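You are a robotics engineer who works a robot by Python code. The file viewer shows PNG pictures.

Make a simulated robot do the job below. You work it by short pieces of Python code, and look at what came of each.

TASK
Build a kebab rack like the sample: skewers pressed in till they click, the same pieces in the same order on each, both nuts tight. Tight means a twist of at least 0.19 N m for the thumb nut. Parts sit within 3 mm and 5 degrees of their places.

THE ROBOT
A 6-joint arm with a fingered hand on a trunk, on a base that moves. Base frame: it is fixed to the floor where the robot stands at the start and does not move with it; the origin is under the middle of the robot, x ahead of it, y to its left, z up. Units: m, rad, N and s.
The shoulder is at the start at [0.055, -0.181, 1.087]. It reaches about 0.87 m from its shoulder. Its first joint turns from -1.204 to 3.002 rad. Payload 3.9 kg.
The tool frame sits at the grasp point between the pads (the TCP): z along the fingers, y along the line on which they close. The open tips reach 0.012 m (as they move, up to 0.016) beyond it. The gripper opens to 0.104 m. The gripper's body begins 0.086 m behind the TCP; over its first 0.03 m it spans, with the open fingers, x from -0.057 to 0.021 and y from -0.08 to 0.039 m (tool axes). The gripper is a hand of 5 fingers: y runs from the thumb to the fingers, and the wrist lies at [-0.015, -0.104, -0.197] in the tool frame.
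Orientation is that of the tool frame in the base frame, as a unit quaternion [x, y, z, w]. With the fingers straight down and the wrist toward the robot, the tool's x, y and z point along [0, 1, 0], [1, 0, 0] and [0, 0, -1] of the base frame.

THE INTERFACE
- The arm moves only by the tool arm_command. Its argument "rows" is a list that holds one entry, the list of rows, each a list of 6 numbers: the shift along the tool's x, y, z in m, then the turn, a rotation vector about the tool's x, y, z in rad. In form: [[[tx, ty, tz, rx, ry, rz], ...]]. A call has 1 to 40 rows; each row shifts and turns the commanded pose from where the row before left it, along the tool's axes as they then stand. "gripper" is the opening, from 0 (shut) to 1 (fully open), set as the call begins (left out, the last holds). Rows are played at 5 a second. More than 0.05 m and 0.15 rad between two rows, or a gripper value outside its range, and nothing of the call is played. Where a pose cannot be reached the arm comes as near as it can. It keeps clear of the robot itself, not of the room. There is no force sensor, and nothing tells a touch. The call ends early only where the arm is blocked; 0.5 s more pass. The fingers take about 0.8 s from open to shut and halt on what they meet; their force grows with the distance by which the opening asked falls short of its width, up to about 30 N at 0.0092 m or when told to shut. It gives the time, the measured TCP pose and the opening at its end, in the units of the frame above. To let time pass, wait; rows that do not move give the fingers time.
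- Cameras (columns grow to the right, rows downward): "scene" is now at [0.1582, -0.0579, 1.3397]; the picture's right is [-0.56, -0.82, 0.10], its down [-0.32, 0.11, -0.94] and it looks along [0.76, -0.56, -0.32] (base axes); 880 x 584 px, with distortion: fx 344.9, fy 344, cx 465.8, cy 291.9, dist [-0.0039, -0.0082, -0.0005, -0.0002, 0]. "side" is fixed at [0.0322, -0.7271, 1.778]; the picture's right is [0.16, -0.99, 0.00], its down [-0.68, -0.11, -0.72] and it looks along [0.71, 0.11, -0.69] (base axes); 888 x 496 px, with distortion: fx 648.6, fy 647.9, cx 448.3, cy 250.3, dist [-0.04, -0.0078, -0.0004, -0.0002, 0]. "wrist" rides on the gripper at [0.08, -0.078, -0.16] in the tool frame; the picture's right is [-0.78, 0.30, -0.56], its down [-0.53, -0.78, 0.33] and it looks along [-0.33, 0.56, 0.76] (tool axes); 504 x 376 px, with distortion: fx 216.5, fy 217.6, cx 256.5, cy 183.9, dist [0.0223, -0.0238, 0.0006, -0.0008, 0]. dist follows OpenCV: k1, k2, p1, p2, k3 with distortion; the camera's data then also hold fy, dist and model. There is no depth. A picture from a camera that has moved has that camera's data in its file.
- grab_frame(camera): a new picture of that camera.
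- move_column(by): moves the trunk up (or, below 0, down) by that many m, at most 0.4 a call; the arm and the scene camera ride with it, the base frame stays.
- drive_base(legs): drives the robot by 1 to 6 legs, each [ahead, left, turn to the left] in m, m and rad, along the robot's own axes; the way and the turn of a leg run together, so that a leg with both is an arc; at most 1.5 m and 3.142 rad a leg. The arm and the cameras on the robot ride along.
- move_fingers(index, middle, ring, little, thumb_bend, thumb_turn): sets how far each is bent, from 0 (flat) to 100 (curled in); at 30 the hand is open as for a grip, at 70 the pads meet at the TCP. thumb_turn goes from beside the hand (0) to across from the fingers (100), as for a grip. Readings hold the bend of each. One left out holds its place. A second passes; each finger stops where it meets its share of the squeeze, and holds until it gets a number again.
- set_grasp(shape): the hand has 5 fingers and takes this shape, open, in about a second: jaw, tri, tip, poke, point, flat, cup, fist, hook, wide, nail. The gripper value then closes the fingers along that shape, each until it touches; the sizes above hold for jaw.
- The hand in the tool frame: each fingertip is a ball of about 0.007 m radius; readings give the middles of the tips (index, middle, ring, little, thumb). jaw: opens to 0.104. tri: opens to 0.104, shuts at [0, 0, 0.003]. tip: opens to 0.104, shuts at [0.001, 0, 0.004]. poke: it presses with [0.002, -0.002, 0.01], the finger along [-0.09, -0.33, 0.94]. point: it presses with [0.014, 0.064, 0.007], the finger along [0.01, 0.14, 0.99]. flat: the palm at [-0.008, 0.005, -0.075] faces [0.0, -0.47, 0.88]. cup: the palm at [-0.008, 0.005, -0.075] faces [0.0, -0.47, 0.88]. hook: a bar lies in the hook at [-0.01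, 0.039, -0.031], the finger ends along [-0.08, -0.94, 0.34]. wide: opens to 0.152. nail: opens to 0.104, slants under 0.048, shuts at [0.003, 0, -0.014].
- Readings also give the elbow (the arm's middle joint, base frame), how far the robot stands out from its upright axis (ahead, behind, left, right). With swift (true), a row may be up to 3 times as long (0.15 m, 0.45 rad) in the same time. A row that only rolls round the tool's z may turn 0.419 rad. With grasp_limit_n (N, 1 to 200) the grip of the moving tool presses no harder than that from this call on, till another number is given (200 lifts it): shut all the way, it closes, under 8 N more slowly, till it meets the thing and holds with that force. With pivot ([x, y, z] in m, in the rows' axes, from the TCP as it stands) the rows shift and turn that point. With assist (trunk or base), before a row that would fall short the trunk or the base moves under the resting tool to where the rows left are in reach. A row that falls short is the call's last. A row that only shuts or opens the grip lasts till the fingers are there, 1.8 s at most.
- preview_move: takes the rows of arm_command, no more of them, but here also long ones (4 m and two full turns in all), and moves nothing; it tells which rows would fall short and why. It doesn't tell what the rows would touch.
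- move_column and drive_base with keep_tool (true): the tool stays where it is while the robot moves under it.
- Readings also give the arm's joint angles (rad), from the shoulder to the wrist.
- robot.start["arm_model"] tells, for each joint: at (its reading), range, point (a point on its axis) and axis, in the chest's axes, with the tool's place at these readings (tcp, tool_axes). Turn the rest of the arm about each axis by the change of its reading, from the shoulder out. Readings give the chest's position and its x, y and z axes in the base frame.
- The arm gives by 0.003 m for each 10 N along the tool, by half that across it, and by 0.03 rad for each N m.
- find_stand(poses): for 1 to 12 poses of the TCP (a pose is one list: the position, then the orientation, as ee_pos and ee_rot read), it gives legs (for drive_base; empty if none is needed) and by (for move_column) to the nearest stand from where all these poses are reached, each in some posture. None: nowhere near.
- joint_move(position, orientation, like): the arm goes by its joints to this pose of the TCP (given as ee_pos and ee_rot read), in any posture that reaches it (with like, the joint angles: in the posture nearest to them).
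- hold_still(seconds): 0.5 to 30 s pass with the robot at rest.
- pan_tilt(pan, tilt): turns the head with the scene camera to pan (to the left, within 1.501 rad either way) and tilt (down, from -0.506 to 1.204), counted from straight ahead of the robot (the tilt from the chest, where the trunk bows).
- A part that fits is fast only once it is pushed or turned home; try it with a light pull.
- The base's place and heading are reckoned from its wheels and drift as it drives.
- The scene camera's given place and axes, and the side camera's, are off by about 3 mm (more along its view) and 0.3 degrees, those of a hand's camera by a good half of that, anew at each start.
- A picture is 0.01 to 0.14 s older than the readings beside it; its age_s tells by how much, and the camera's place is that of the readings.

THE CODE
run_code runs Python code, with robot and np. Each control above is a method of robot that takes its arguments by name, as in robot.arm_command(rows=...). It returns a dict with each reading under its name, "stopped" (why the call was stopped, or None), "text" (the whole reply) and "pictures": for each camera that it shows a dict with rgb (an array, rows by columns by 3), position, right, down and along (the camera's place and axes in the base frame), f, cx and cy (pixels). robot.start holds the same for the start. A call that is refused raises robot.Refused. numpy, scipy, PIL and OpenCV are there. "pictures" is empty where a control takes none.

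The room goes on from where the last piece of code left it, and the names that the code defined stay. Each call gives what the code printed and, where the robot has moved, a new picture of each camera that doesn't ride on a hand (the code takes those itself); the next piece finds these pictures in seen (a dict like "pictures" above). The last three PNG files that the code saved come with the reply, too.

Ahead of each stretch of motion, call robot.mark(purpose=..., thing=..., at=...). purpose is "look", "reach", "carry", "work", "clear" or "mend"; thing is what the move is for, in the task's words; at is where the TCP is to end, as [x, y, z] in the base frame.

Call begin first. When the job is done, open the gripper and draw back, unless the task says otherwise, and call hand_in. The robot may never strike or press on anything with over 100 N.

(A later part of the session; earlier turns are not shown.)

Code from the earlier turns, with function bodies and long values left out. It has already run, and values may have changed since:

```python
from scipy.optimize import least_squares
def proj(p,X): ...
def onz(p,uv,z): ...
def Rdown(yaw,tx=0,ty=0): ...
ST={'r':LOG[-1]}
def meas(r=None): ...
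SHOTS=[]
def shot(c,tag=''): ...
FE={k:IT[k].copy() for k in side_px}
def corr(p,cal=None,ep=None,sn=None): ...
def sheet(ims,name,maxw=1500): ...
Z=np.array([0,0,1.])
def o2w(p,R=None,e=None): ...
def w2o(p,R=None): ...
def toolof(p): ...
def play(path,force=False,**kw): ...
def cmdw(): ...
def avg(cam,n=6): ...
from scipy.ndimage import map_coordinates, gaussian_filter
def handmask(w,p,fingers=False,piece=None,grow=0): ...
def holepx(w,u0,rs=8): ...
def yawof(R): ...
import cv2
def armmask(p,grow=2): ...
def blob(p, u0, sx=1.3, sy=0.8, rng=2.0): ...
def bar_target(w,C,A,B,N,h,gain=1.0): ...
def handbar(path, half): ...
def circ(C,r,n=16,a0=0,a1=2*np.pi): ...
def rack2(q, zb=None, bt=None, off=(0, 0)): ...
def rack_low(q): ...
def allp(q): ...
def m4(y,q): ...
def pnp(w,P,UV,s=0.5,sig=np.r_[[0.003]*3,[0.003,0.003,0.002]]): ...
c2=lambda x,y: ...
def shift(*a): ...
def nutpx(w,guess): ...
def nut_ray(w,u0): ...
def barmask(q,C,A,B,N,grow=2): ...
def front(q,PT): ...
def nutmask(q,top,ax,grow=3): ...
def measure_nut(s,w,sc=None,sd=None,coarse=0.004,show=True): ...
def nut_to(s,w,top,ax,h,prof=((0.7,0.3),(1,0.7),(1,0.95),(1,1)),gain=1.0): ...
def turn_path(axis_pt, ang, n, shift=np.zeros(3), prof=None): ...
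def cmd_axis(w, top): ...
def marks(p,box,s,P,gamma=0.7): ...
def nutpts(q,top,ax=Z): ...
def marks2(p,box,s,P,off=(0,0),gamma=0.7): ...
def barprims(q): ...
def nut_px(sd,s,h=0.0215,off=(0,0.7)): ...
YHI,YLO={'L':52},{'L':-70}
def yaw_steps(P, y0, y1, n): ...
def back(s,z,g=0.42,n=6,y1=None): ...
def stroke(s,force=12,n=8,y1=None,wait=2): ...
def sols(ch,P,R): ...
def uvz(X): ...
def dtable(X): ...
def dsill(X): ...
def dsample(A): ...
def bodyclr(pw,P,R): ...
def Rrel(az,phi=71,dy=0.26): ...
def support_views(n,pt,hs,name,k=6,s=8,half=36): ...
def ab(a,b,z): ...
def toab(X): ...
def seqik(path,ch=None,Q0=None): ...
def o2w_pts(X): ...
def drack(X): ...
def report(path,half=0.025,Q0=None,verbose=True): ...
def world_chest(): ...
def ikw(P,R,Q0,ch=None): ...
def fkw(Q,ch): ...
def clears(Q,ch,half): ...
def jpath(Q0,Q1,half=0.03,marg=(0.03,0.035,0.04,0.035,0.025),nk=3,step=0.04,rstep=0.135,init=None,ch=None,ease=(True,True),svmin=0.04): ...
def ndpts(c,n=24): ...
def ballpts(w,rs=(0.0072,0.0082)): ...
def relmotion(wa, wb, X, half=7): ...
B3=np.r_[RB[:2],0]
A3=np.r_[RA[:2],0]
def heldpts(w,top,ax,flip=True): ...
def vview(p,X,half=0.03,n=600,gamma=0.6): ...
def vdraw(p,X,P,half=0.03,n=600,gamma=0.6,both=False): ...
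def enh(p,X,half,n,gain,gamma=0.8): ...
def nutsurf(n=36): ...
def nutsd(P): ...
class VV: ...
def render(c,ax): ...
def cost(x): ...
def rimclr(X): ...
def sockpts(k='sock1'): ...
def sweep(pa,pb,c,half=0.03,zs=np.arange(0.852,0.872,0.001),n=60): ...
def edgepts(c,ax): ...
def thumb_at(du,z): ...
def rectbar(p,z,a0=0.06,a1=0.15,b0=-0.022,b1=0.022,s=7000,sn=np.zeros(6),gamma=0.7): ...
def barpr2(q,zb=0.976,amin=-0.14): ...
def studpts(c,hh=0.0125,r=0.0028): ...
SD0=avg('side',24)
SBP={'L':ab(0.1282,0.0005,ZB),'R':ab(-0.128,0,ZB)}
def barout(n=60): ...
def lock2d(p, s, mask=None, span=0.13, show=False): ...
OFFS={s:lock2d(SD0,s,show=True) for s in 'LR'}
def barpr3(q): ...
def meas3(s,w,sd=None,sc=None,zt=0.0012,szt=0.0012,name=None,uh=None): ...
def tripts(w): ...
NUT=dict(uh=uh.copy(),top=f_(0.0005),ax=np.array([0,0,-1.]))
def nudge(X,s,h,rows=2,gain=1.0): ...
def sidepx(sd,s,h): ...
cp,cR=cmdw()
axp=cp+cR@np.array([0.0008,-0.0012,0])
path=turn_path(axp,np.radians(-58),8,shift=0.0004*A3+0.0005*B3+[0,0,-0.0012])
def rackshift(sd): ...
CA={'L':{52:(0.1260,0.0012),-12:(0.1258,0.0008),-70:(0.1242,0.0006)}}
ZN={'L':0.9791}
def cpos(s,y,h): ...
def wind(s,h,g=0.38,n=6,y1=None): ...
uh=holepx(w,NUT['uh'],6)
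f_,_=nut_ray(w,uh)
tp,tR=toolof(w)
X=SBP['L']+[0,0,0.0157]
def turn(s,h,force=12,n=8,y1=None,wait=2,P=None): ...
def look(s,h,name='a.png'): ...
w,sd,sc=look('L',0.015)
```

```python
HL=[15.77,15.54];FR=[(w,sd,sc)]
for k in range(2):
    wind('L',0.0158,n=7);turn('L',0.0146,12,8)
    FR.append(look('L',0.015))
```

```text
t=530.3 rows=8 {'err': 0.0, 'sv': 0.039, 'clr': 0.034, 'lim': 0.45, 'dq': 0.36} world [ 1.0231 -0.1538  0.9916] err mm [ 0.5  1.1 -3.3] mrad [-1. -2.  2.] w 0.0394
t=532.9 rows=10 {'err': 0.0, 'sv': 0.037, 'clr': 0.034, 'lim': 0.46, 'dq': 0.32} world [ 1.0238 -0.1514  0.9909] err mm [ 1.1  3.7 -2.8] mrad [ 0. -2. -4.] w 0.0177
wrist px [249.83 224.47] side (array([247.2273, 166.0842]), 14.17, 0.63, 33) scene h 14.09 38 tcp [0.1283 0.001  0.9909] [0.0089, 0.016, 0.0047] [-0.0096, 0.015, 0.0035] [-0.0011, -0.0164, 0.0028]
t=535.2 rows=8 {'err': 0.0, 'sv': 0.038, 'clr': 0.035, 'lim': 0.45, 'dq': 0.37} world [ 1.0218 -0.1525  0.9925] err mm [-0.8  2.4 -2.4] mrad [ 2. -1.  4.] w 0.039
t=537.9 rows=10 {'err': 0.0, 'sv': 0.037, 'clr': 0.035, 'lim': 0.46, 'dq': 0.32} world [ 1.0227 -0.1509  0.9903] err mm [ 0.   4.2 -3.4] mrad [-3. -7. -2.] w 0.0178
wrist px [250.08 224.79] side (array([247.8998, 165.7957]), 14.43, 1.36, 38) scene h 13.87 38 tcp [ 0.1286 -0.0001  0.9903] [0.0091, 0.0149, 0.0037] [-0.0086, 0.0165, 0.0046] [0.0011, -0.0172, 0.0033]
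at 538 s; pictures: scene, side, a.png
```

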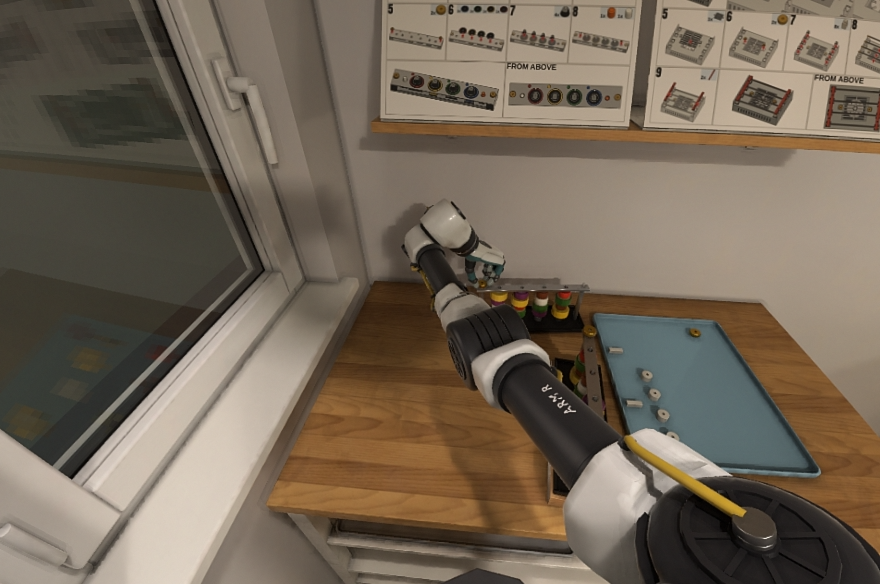

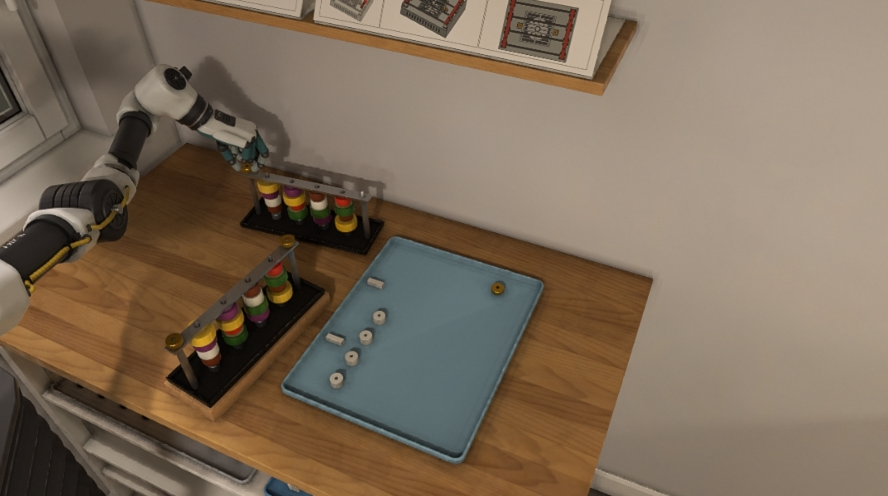

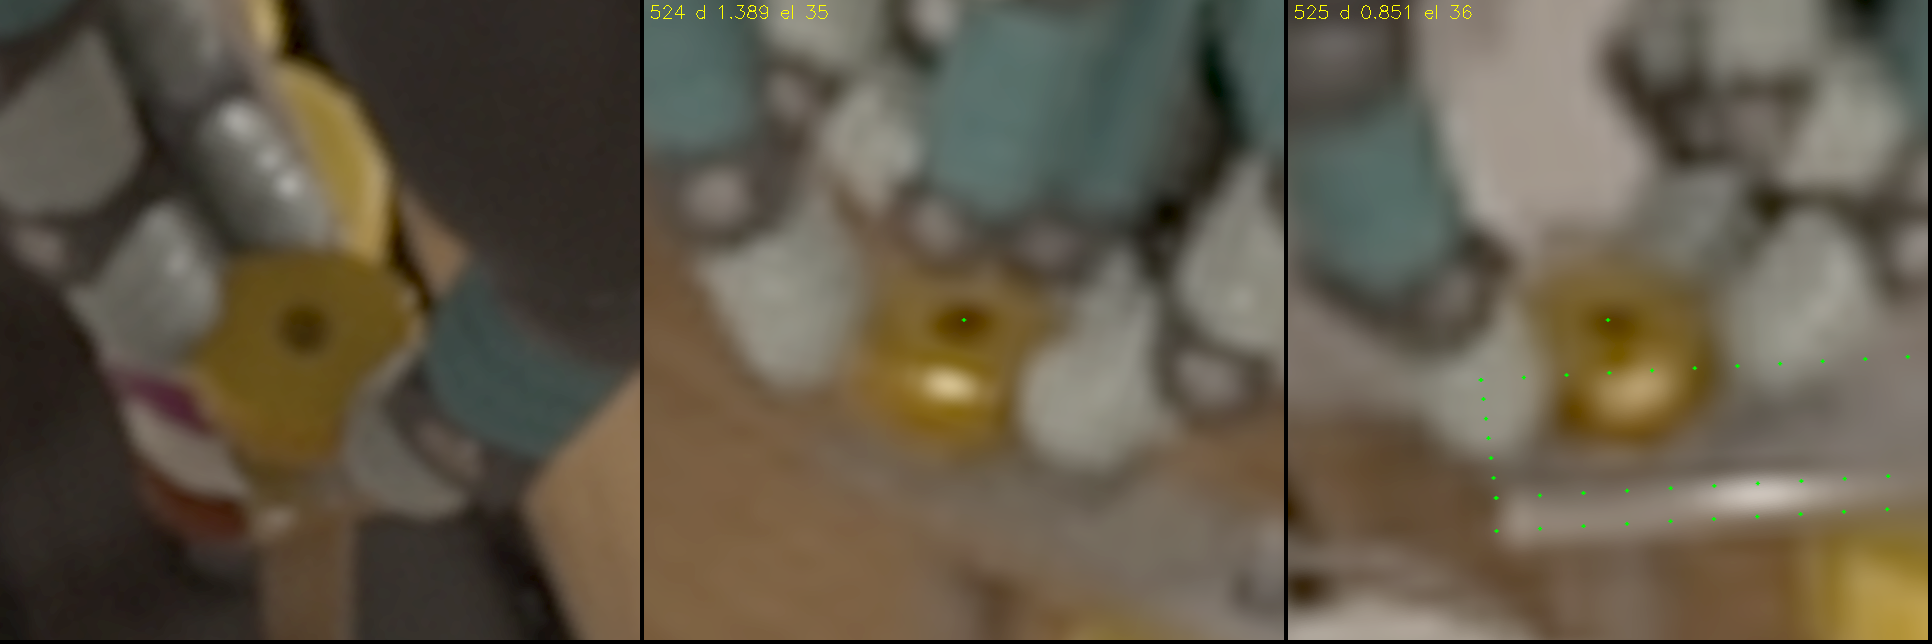

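```python
def patchshift(pa,pb,u,half=8,hy=None):
    hy=hy or half;x,y=int(round(u[0])),int(round(u[1]));A=np.log(pa['rgbf']+8).astype(np.float32);B=np.log(pb['rgbf']+8).astype(np.float32)
    hp=lambda I:I-cv2.GaussianBlur(I,(0,0),2.5);A=hp(A[y-hy-8:y+hy+9,x-half-8:x+half+9]);B=hp(B[y-hy-8:y+hy+9,x-half-8:x+half+9])
    yy,xx=np.mgrid[8:2*hy+9,8:2*half+9].astype(float)
    f=lambda d:np.concatenate([(map_coordinates(B[...,c],[yy+d[1],xx+d[0]],order=3)*d[2]-A[8:-8,8:-8,c]).ravel() for c in range(3)])
    return least_squares(f,[0,0,1.],loss='soft_l1',f_scale=0.02).x[:2].round(2)
pts_={'post R':ab(-0.128,0,0.95),'stack4':ab(-0.084,0,0.92),'stack2':ab(0.028,0,0.92),'stack1':ab(0.084,0,0.92),'post L':ab(0.128,0,0.945),'baseL':ab(0.141,-0.045,0.868),'baseR':ab(-0.141,-0.045,0.868),'nutB':FE['nutB'],'cup4':FE['cup4']}
for i in (504,510,512,516,518,521,524):
    print(i,{k:patchshift(SD0,SHOTS[i],proj(corr(SD0),X_)[0]).tolist() for k,X_ in pts_.items()})
```

```text
504 {'post R': [0.02, -0.01], 'stack4': [-0.01, 0.01], 'stack2': [0.01, -0.0], 'stack1': [-0.02, 0.01], 'post L': [0.21, 0.25], 'baseL': [-0.02, 0.08], 'baseR': [-0.0, -0.0], 'nutB': [0.0, 0.0], 'cup4': [0.0, 0.0]}
510 {'post R': [0.01, -0.02], 'stack4': [-0.01, 0.01], 'stack2': [-0.01, -0.0], 'stack1': [-0.02, 0.01], 'post L': [0.23, 0.26], 'baseL': [-0.03, 0.11], 'baseR': [-0.0, 0.0], 'nutB': [0.0, -0.0], 'cup4': [-0.0, -0.0]}
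512 {'post R': [0.02, 0.0], 'stack4': [-0.01, 0.01], 'stack2': [-0.0, 0.01], 'stack1': [-0.01, 0.01], 'post L': [0.09, 0.23], 'baseL': [0.01, 0.02], 'baseR': [0.0, 0.0], 'nutB': [0.0, 0.0], 'cup4': [-0.0, 0.01]}
516 {'post R': [0.01, 0.01], 'stack4': [-0.02, 0.01], 'stack2': [-0.0, 0.01], 'stack1': [-0.01, 0.03], 'post L': [0.26, 0.74], 'baseL': [-0.0, 0.02], 'baseR': [0.0, -0.0], 'nutB': [0.0, -0.0], 'cup4': [-0.01, 0.01]}
518 {'post R': [-0.0, -0.0], 'stack4': [-0.01, 0.0], 'stack2': [0.0, 0.01], 'stack1': [-0.02, 0.01], 'post L': [0.07, 0.21], 'baseL': [0.0, 0.0], 'baseR': [-0.0, -0.01], 'nutB': [0.0, -0.0], 'cup4': [-0.0, 0.01]}
521 {'post R': [0.0, 0.0], 'stack4': [0.02, 0.02], 'stack2': [0.01, 0.01], 'stack1': [-0.02, 0.02], 'post L': [0.08, 0.23], 'baseL': [-0.01, 0.01], 'baseR': [0.02, 0.01], 'nutB': [0.0, -0.0], 'cup4': [-0.0, 0.01]}
524 {'post R': [0.01, 0.01], 'stack4': [0.03, 0.02], 'stack2': [0.0, 0.03], 'stack1': [-0.02, 0.03], 'post L': [0.08, 0.24], 'baseL': [0.02, -0.0], 'baseR': [0.04, 0.02], 'nutB': [-0.0, -0.0], 'cup4': [-0.0, 0.01]}
at 538 s; pictures: none, as the robot has not moved
```

```python
def series(fr,s,h=0.015,name='a.png',n=380):
    X=SBP[s]+[0,0,h];rows=[]
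    for k in range(3):
        for f_ in fr:
            p=f_[k]
            if p is None: continue
            if k==0:
                uh=holepx(p,NUT['uh'],6);Xc=onz(corr(p),uh,X[2]);im=vdraw(p,Xc-[0,0,0.004],Xc[None],0.028,n,0.55)
            else: im=vdraw(p,X-[0,0,0.004],X[None],0.022,n,0.6)
            rows.append(im)
    sheet(rows,name,(n+4)*len(fr)+2)
FR.insert(0,(SHOTS[511],SHOTS[512],SHOTS[513]));series(FR,'L',n=470)
u=proj(corr(SD0),SBP['L']+[0,0,0.015])[0]+[0,0.4]
for f_ in FR[1:]: print(patchshift(FR[0][1],f_[1],u,3,2))
```

```text
[ 0.02 -0.02]
[0.14 0.1 ]
[0.11 0.13]
at 538 s; pictures: a.png
```

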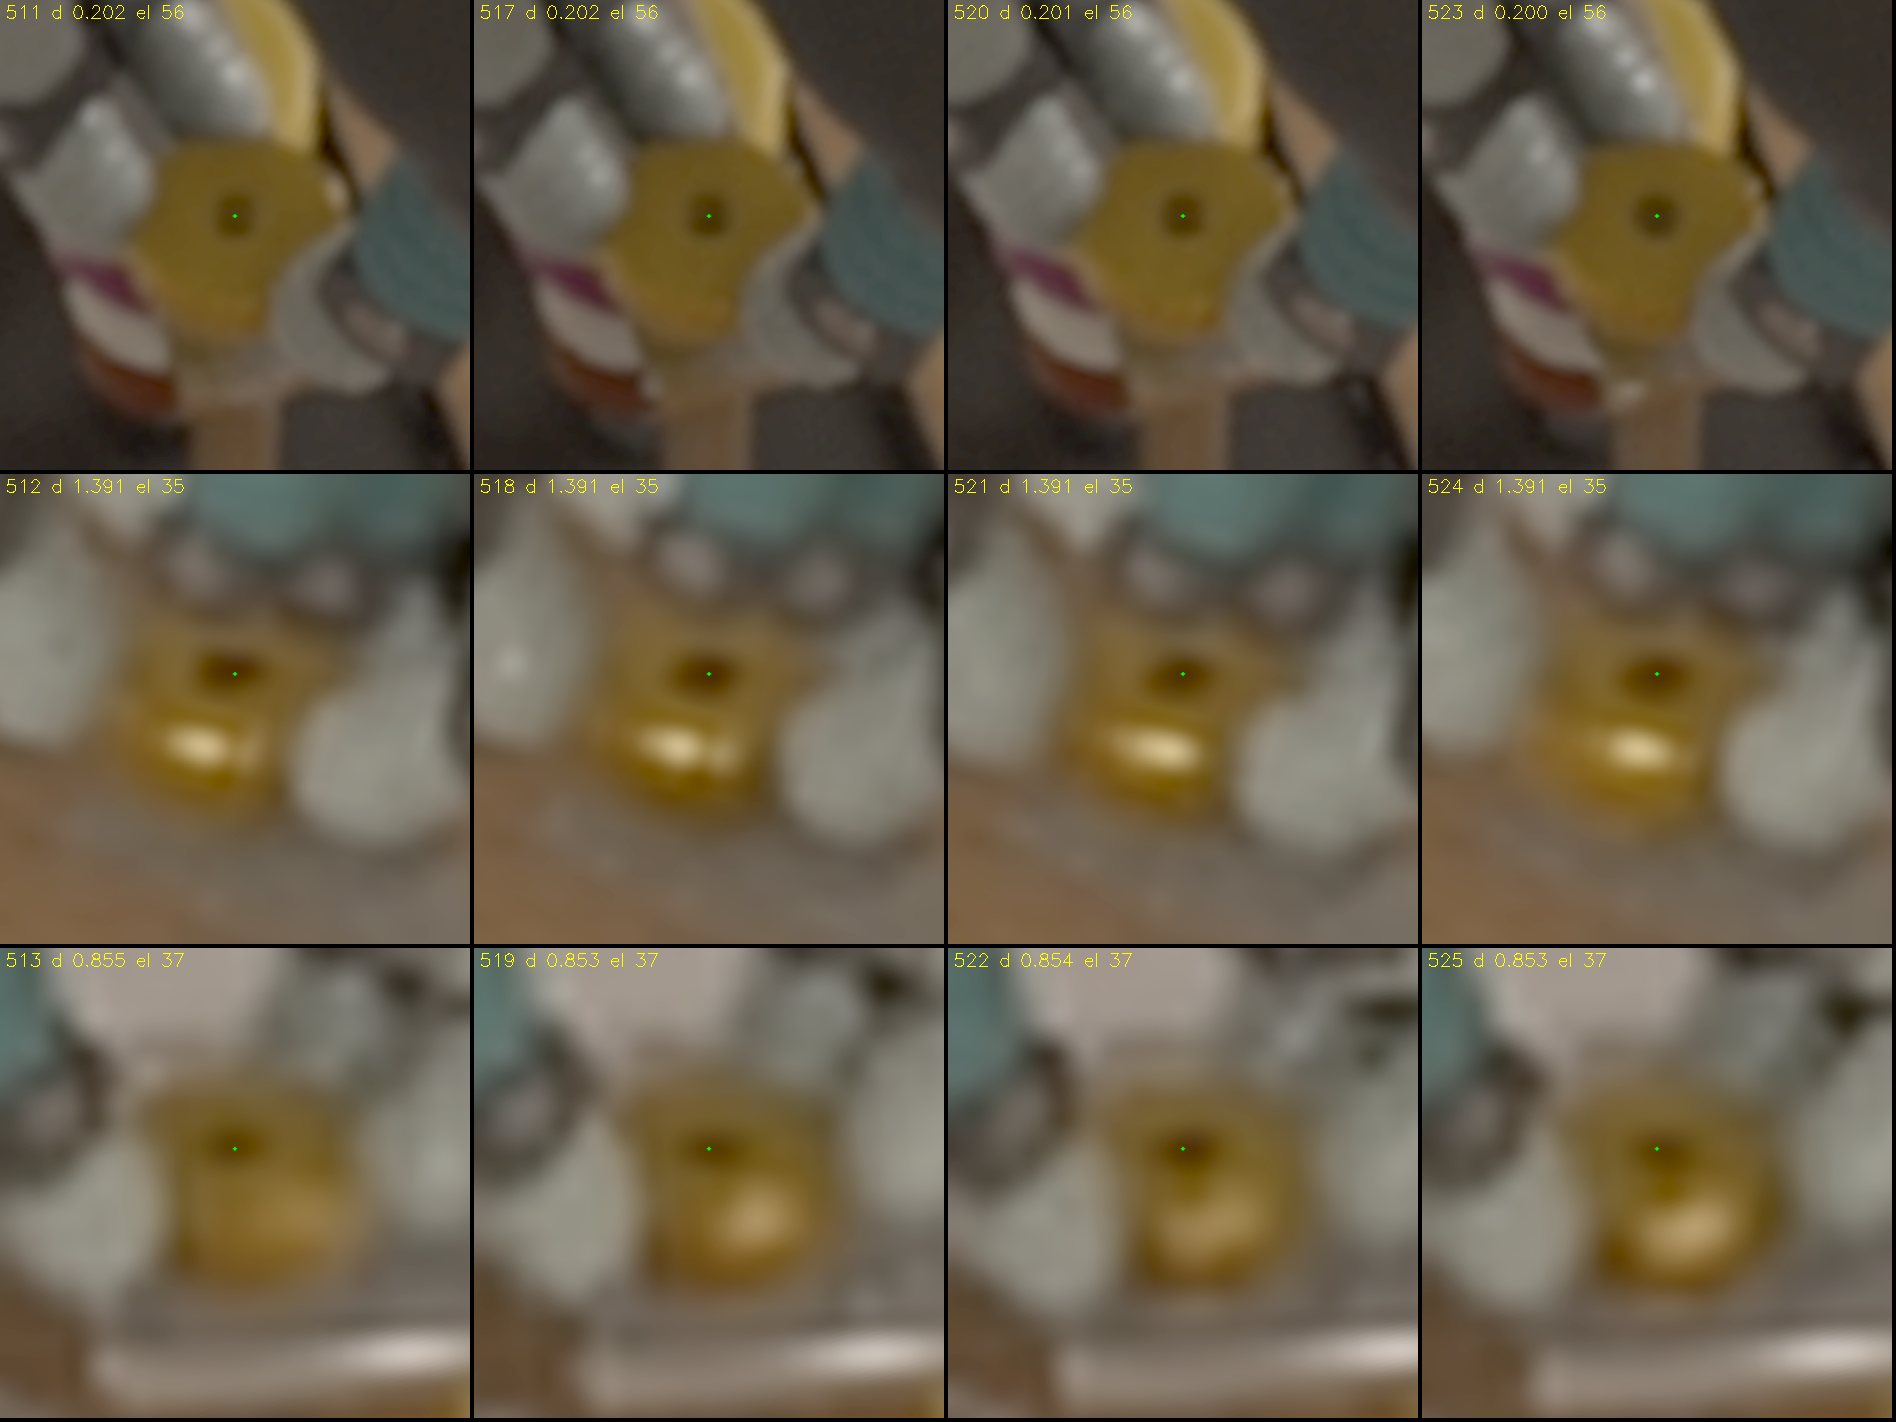

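```python
cp,cR=cmdw();P0=cp.copy()
robot.mark(purpose='work',thing='thumb nut: light pull to check the thread',at=[round(float(a_),4) for a_ in w2o(cp+[0,0,0.0055])])
play([w2o(cp+[0,0,z],cR) for z in (0.003,0.0055)])
f_=look('L',0.015);print(patchshift(FR[-1][1],f_[1],u,3,2))
series([FR[0],FR[-1],f_],'L',n=470)
```

```text
t=538.7 rows=2 {'err': 0.0, 'sv': 0.041, 'clr': 0.086, 'lim': 0.44, 'dq': 0.01} world [ 1.0235 -0.1508  0.9926] err mm [ 0.8  4.3 -6.6] mrad [-5.  3. -4.] w 0.0175
wrist px [249.11 225.37] side (array([247.2969, 166.353 ]), 13.49, 0.63, 36) scene h 11.22 61 tcp [0.1288 0.0007 0.9926] [0.0091, 0.0149, 0.0037] [-0.0086, 0.0165, 0.0046] [0.0011, -0.0172, 0.0033]
[-0.31  0.25]
at 539 s; pictures: scene, side, a.png
```

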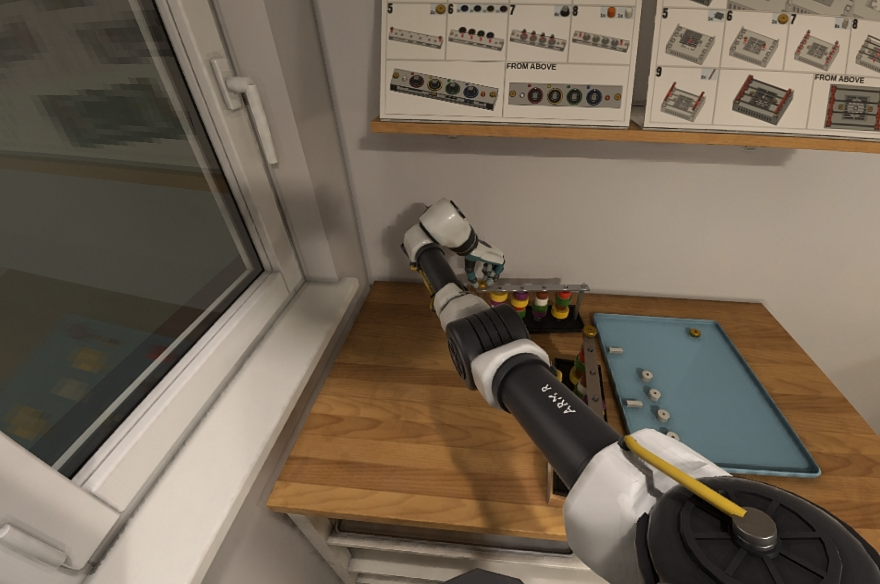

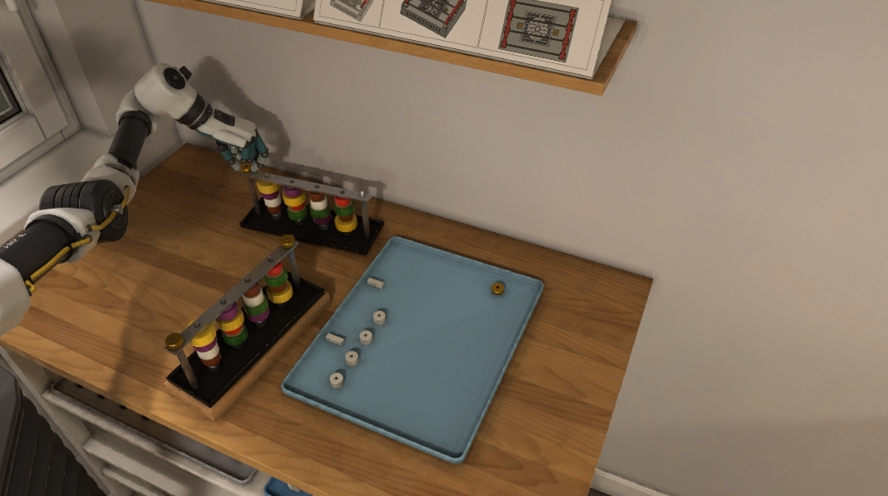

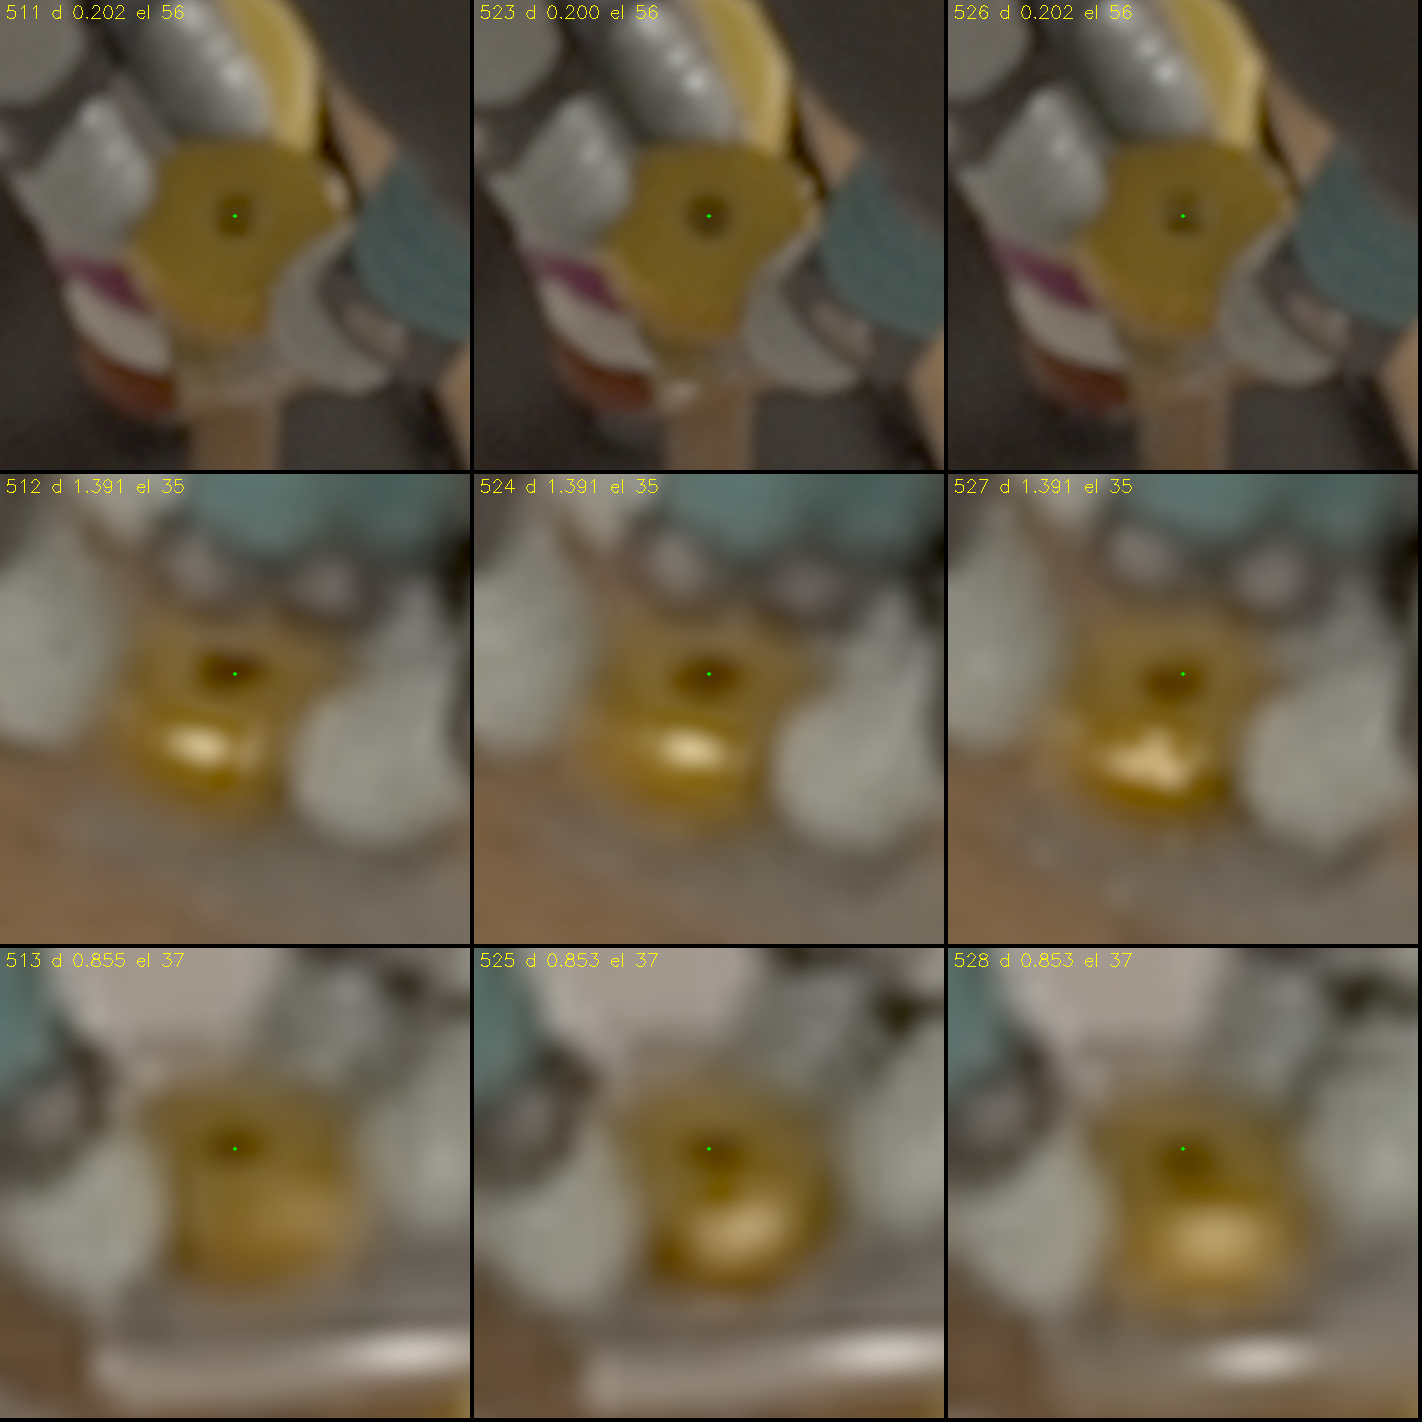

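```python
CA['L']={52:(0.1256,0.0005),-70:(0.1260,0.0005)}
for k in range(3):
    hh=0.0152-0.0003*k
    wind('L',hh+0.0003,n=7);turn('L',hh,12,8)
    FR.append(look('L',0.015));print(patchshift(FR[0][1],FR[-1][1],u,3,2))
series([FR[0]]+FR[-4:],'L',n=380)
```

```text
t=540.7 rows=8 {'err': 0.0, 'sv': 0.037, 'clr': 0.035, 'lim': 0.46, 'dq': 0.37} world [ 1.0235 -0.1506  0.993 ] err mm [ 0.7  3.3 -1.6] mrad [ 3. -3. -2.] w 0.04
t=543.8 rows=10 {'err': 0.0, 'sv': 0.037, 'clr': 0.035, 'lim': 0.46, 'dq': 0.32} world [ 1.0236 -0.1519  0.9919] err mm [ 0.7  1.8 -2.4] mrad [2. 0. 2.] w 0.0169
wrist px [249.62 226.14] side (array([246.5457, 166.8873]), 12.71, -0.23, 40) scene h 11.78 56 tcp [0.1277 0.0009 0.9919] [0.0082, 0.015, 0.0039] [-0.0093, 0.0148, 0.0045] [-0.001, -0.0169, 0.0032]
[-0.12  0.86]
t=546.9 rows=8 {'err': 0.0, 'sv': 0.036, 'clr': 0.037, 'lim': 0.46, 'dq': 0.37} world [ 1.0213 -0.1515  0.9929] err mm [-1.5  2.4 -1.4] mrad [-4. -5.  4.] w 0.0387
t=549.9 rows=10 {'err': 0.0, 'sv': 0.036, 'clr': 0.037, 'lim': 0.46, 'dq': 0.32} world [ 1.0241 -0.1537  0.9923] err mm [ 1.2  0.  -1.7] mrad [-5. -5. -2.] w 0.0148
wrist px [248.12 227.09] side (array([246.6343, 166.9113]), 12.6, -0.15, 40) scene h 11.07 66 tcp [0.126  0.0017 0.9923] [0.01, 0.0131, 0.0048] [-0.0086, 0.0138, 0.0041] [-0.0008, -0.0177, 0.0033]
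[-0.07  0.85]
t=552.9 rows=8 {'err': 0.0, 'sv': 0.036, 'clr': 0.036, 'lim': 0.47, 'dq': 0.37} world [ 1.0239 -0.1509  0.9917] err mm [ 1.1  3.  -2.3] mrad [ 1. -3.  4.] w 0.04
t=556.4 rows=10 {'err': 0.0, 'sv': 0.036, 'clr': 0.036, 'lim': 0.47, 'dq': 0.32} world [ 1.0231 -0.1511  0.9921] err mm [ 0.2  2.6 -1.6] mrad [-3. -5. -2.] w 0.0148
wrist px [249.54 226.97] side (array([246.9422, 166.9484]), 12.32, 0.13, 37) scene h 11.11 73 tcp [0.1284 0.0003 0.9921] [0.0088, 0.0134, 0.0043] [-0.0101, 0.0163, 0.0045] [0.0003, -0.0172, 0.0022]
[-0.14  0.97]
at 556 s; pictures: scene, side, a.png
```

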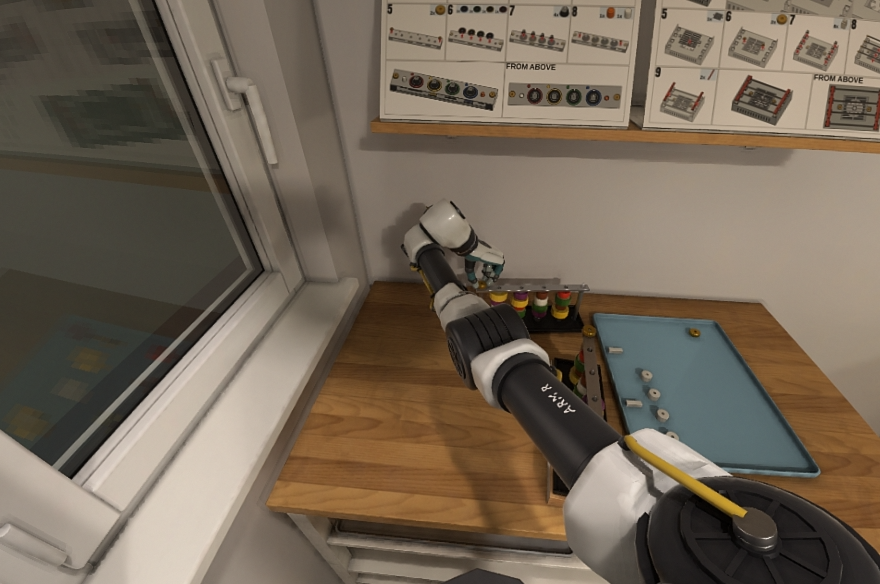

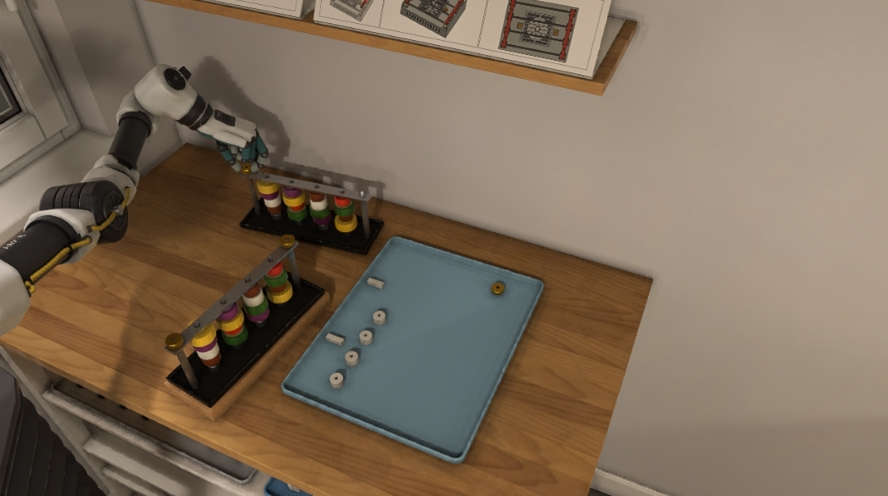

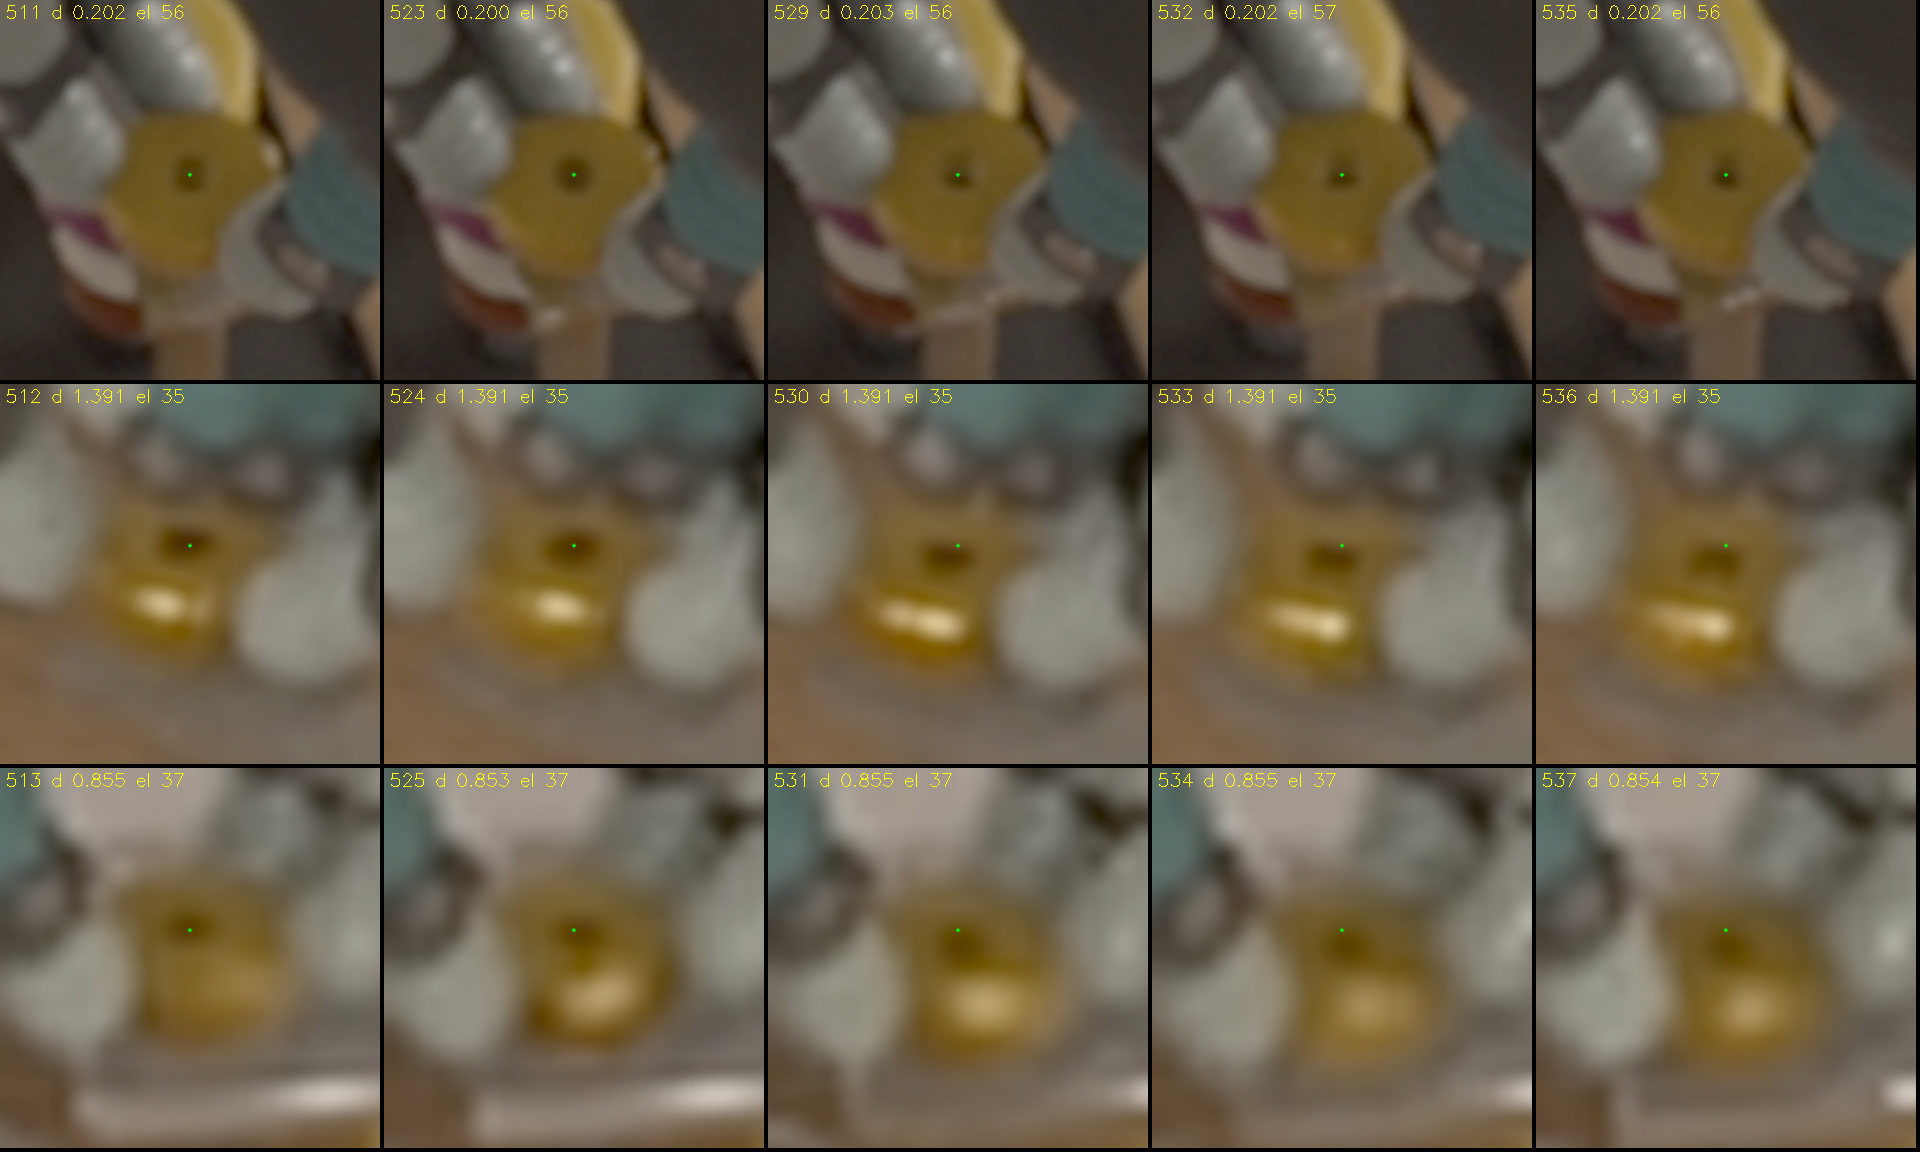

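```python
wind('L',0.0131,n=7,y1=45)
wo1=avg('wrist',8);so1=avg('scene',6);uo=holepx(wo1,NUT['uh'],6);print(uo)
turn('L',0.0131,25,11,wait=3)
wq=shot('wrist');print(ST['r']['fingertips'],ST['r']['bend'])
FR.append(look('L',0.013));print(patchshift(FR[0][1],FR[-1][1],u,3,2))
series([FR[0]]+FR[-4:],'L',n=380)
```

```text
t=558.5 rows=8 {'err': 0.0, 'sv': 0.038, 'clr': 0.036, 'lim': 0.46, 'dq': 0.34} world [ 1.0227 -0.1516  0.9904] err mm [-0.1  2.3 -1.8] mrad [-2. -4.  2.] w 0.04
[249.6733 225.2292]
t=562.8 rows=14 {'err': 0.0, 'sv': 0.036, 'clr': 0.036, 'lim': 0.46, 'dq': 0.21} world [ 1.0219 -0.1521  0.9901] err mm [-1.   1.6 -2.1] mrad [-4. -1. -2.] w 0.013
[[0.0095, 0.0131, 0.0036], [-0.0061, 0.014, 0.0035], [-0.025, -0.004, -0.0662], [-0.0371, -0.0067, -0.0689], [-0.0023, -0.017, 0.0029]] [65.0, 65.0, 100.0, 100.0, 63.0, 100.0]
wrist px [249.54 226.03] side (array([247.4039, 167.1267]), 11.6, 0.53, 32) scene h 7.56 71 tcp [ 0.1273 -0.0007  0.9901] [0.0095, 0.0131, 0.0036] [-0.0061, 0.014, 0.0035] [-0.0023, -0.017, 0.0029]
[-0.23  1.15]
at 563 s; pictures: scene, side, a.png
```

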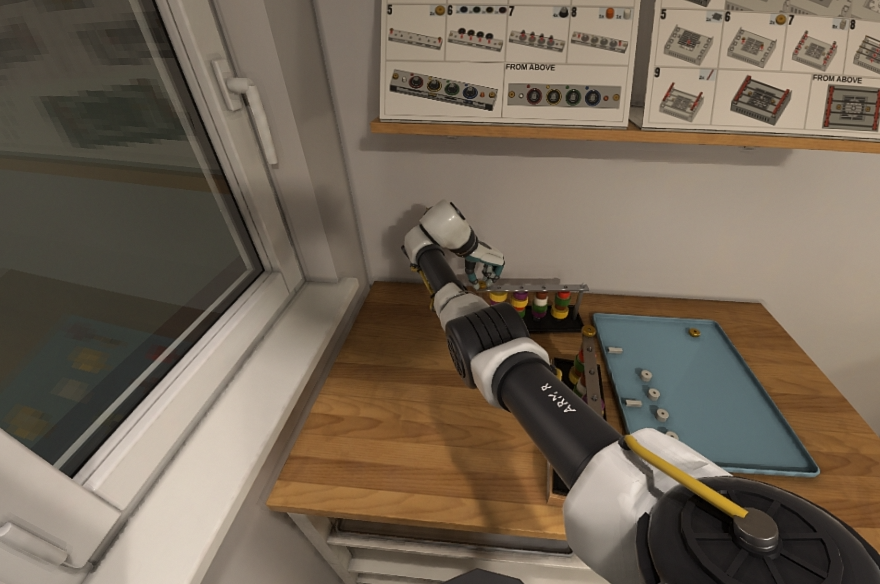

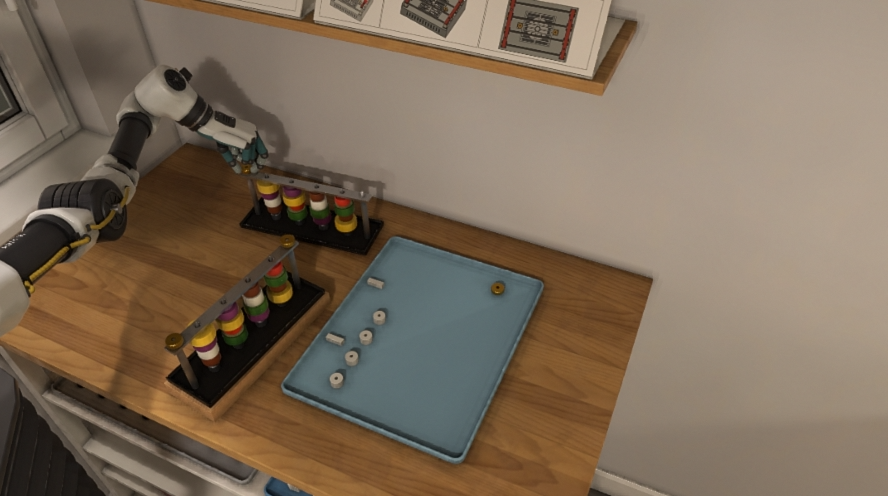

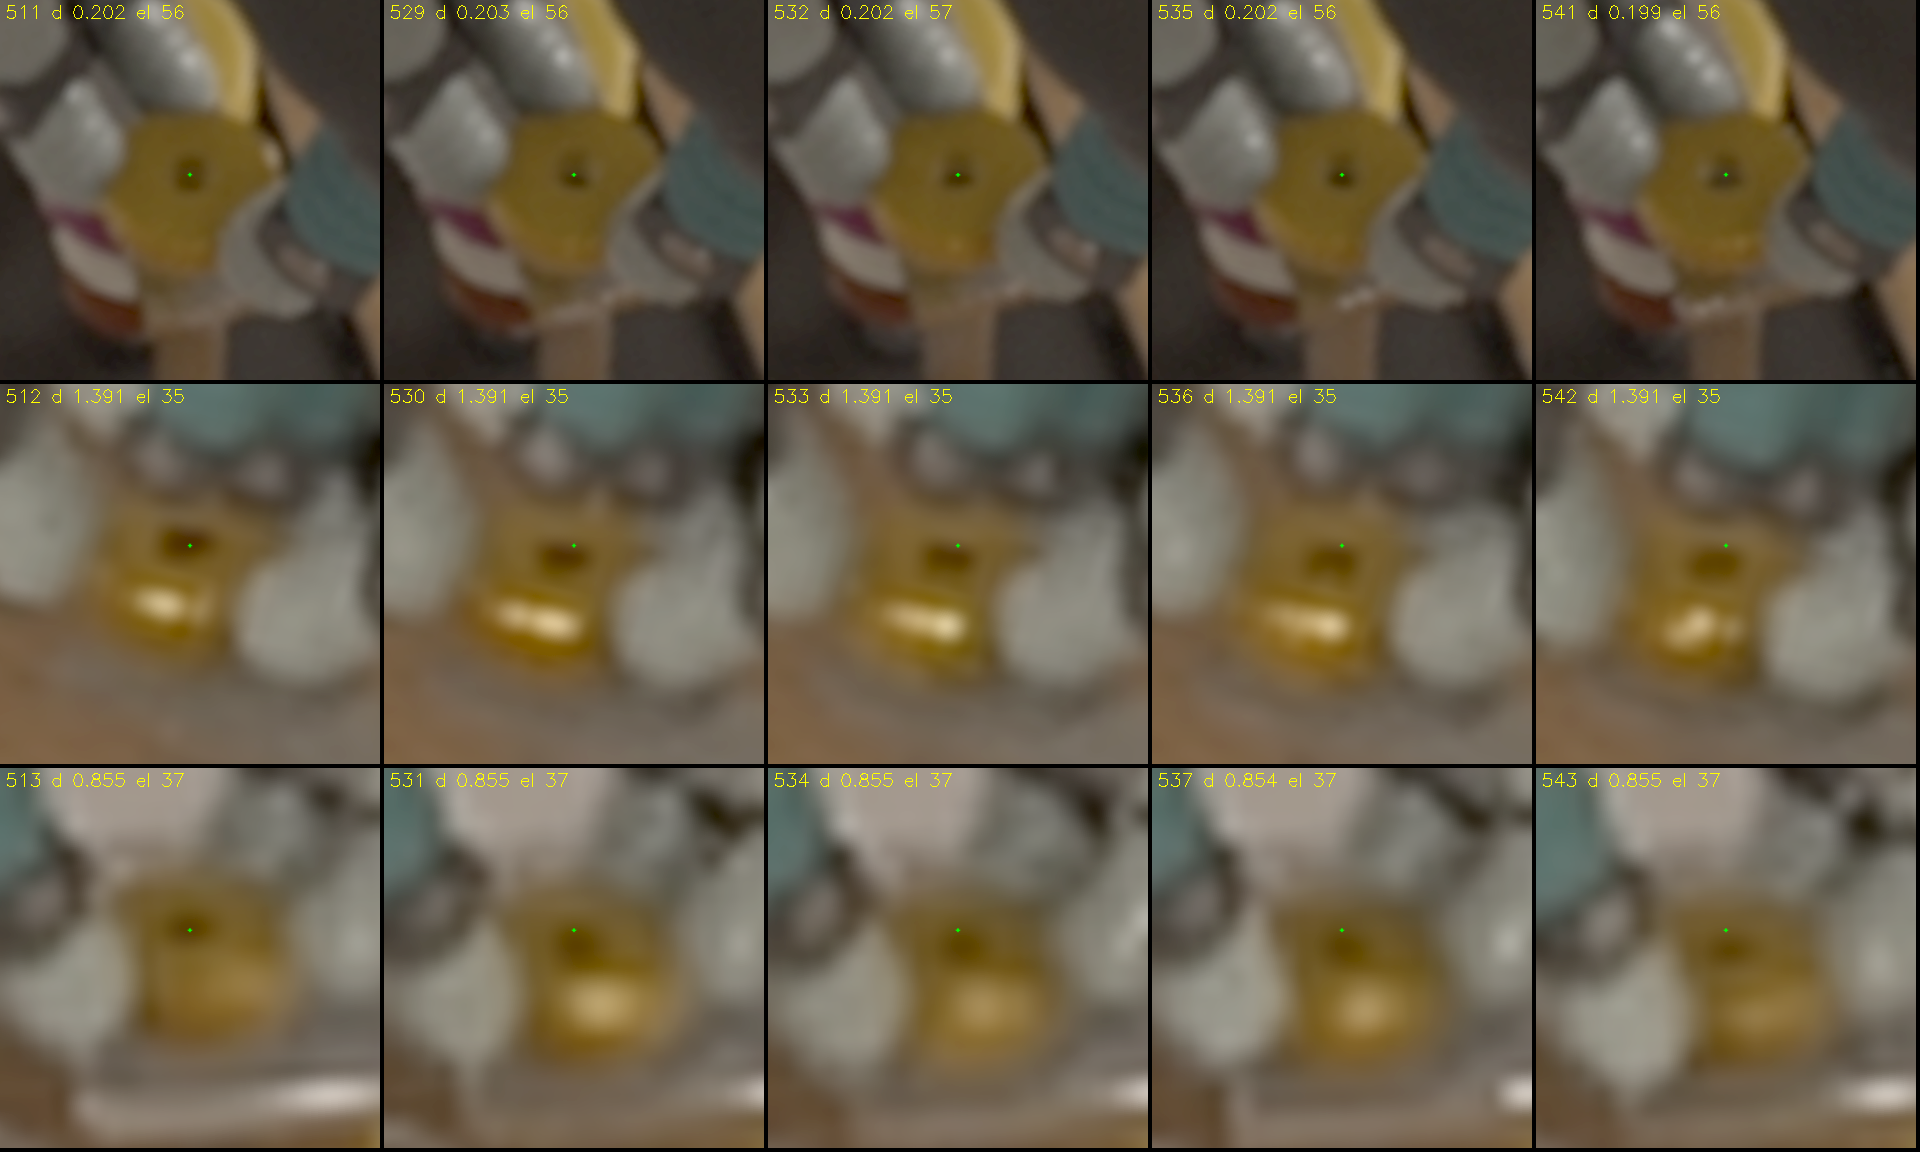

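```python
wind('L',0.0128,n=4,y1=-3)
turn('L',0.0128,30,7,wait=3)
FR.append(look('L',0.013));print(patchshift(FR[0][1],FR[-1][1],u,3,2),patchshift(FR[-2][1],FR[-1][1],u+[0,1],3,2))
series(FR[-4:],'L',n=470)
```

```text
t=565.1 rows=5 {'err': 0.0, 'sv': 0.038, 'clr': 0.038, 'lim': 0.46, 'dq': 0.36} world [ 1.0221 -0.1506  0.9894] err mm [-0.8  3.2 -2.5] mrad [-3. -3. -1.] w 0.0401
t=568.7 rows=10 {'err': 0.0, 'sv': 0.036, 'clr': 0.04, 'lim': 0.46, 'dq': 0.19} world [ 1.0226 -0.1512  0.9892] err mm [-0.3  2.5 -2.7] mrad [ 0.  0. -2.] w 0.0146
wrist px [250.59 225.1 ] side (array([248.7582, 165.9402]), 13.54, 2.15, 54) scene h 8.61 54 tcp [ 0.1283 -0.0002  0.9892] [0.0081, 0.0136, 0.0038] [-0.0105, 0.0132, 0.0032] [-0.0016, -0.0163, 0.0025]
[-0.08  1.26] [-0.    0.06]
at 569 s; pictures: scene, side, a.png
```

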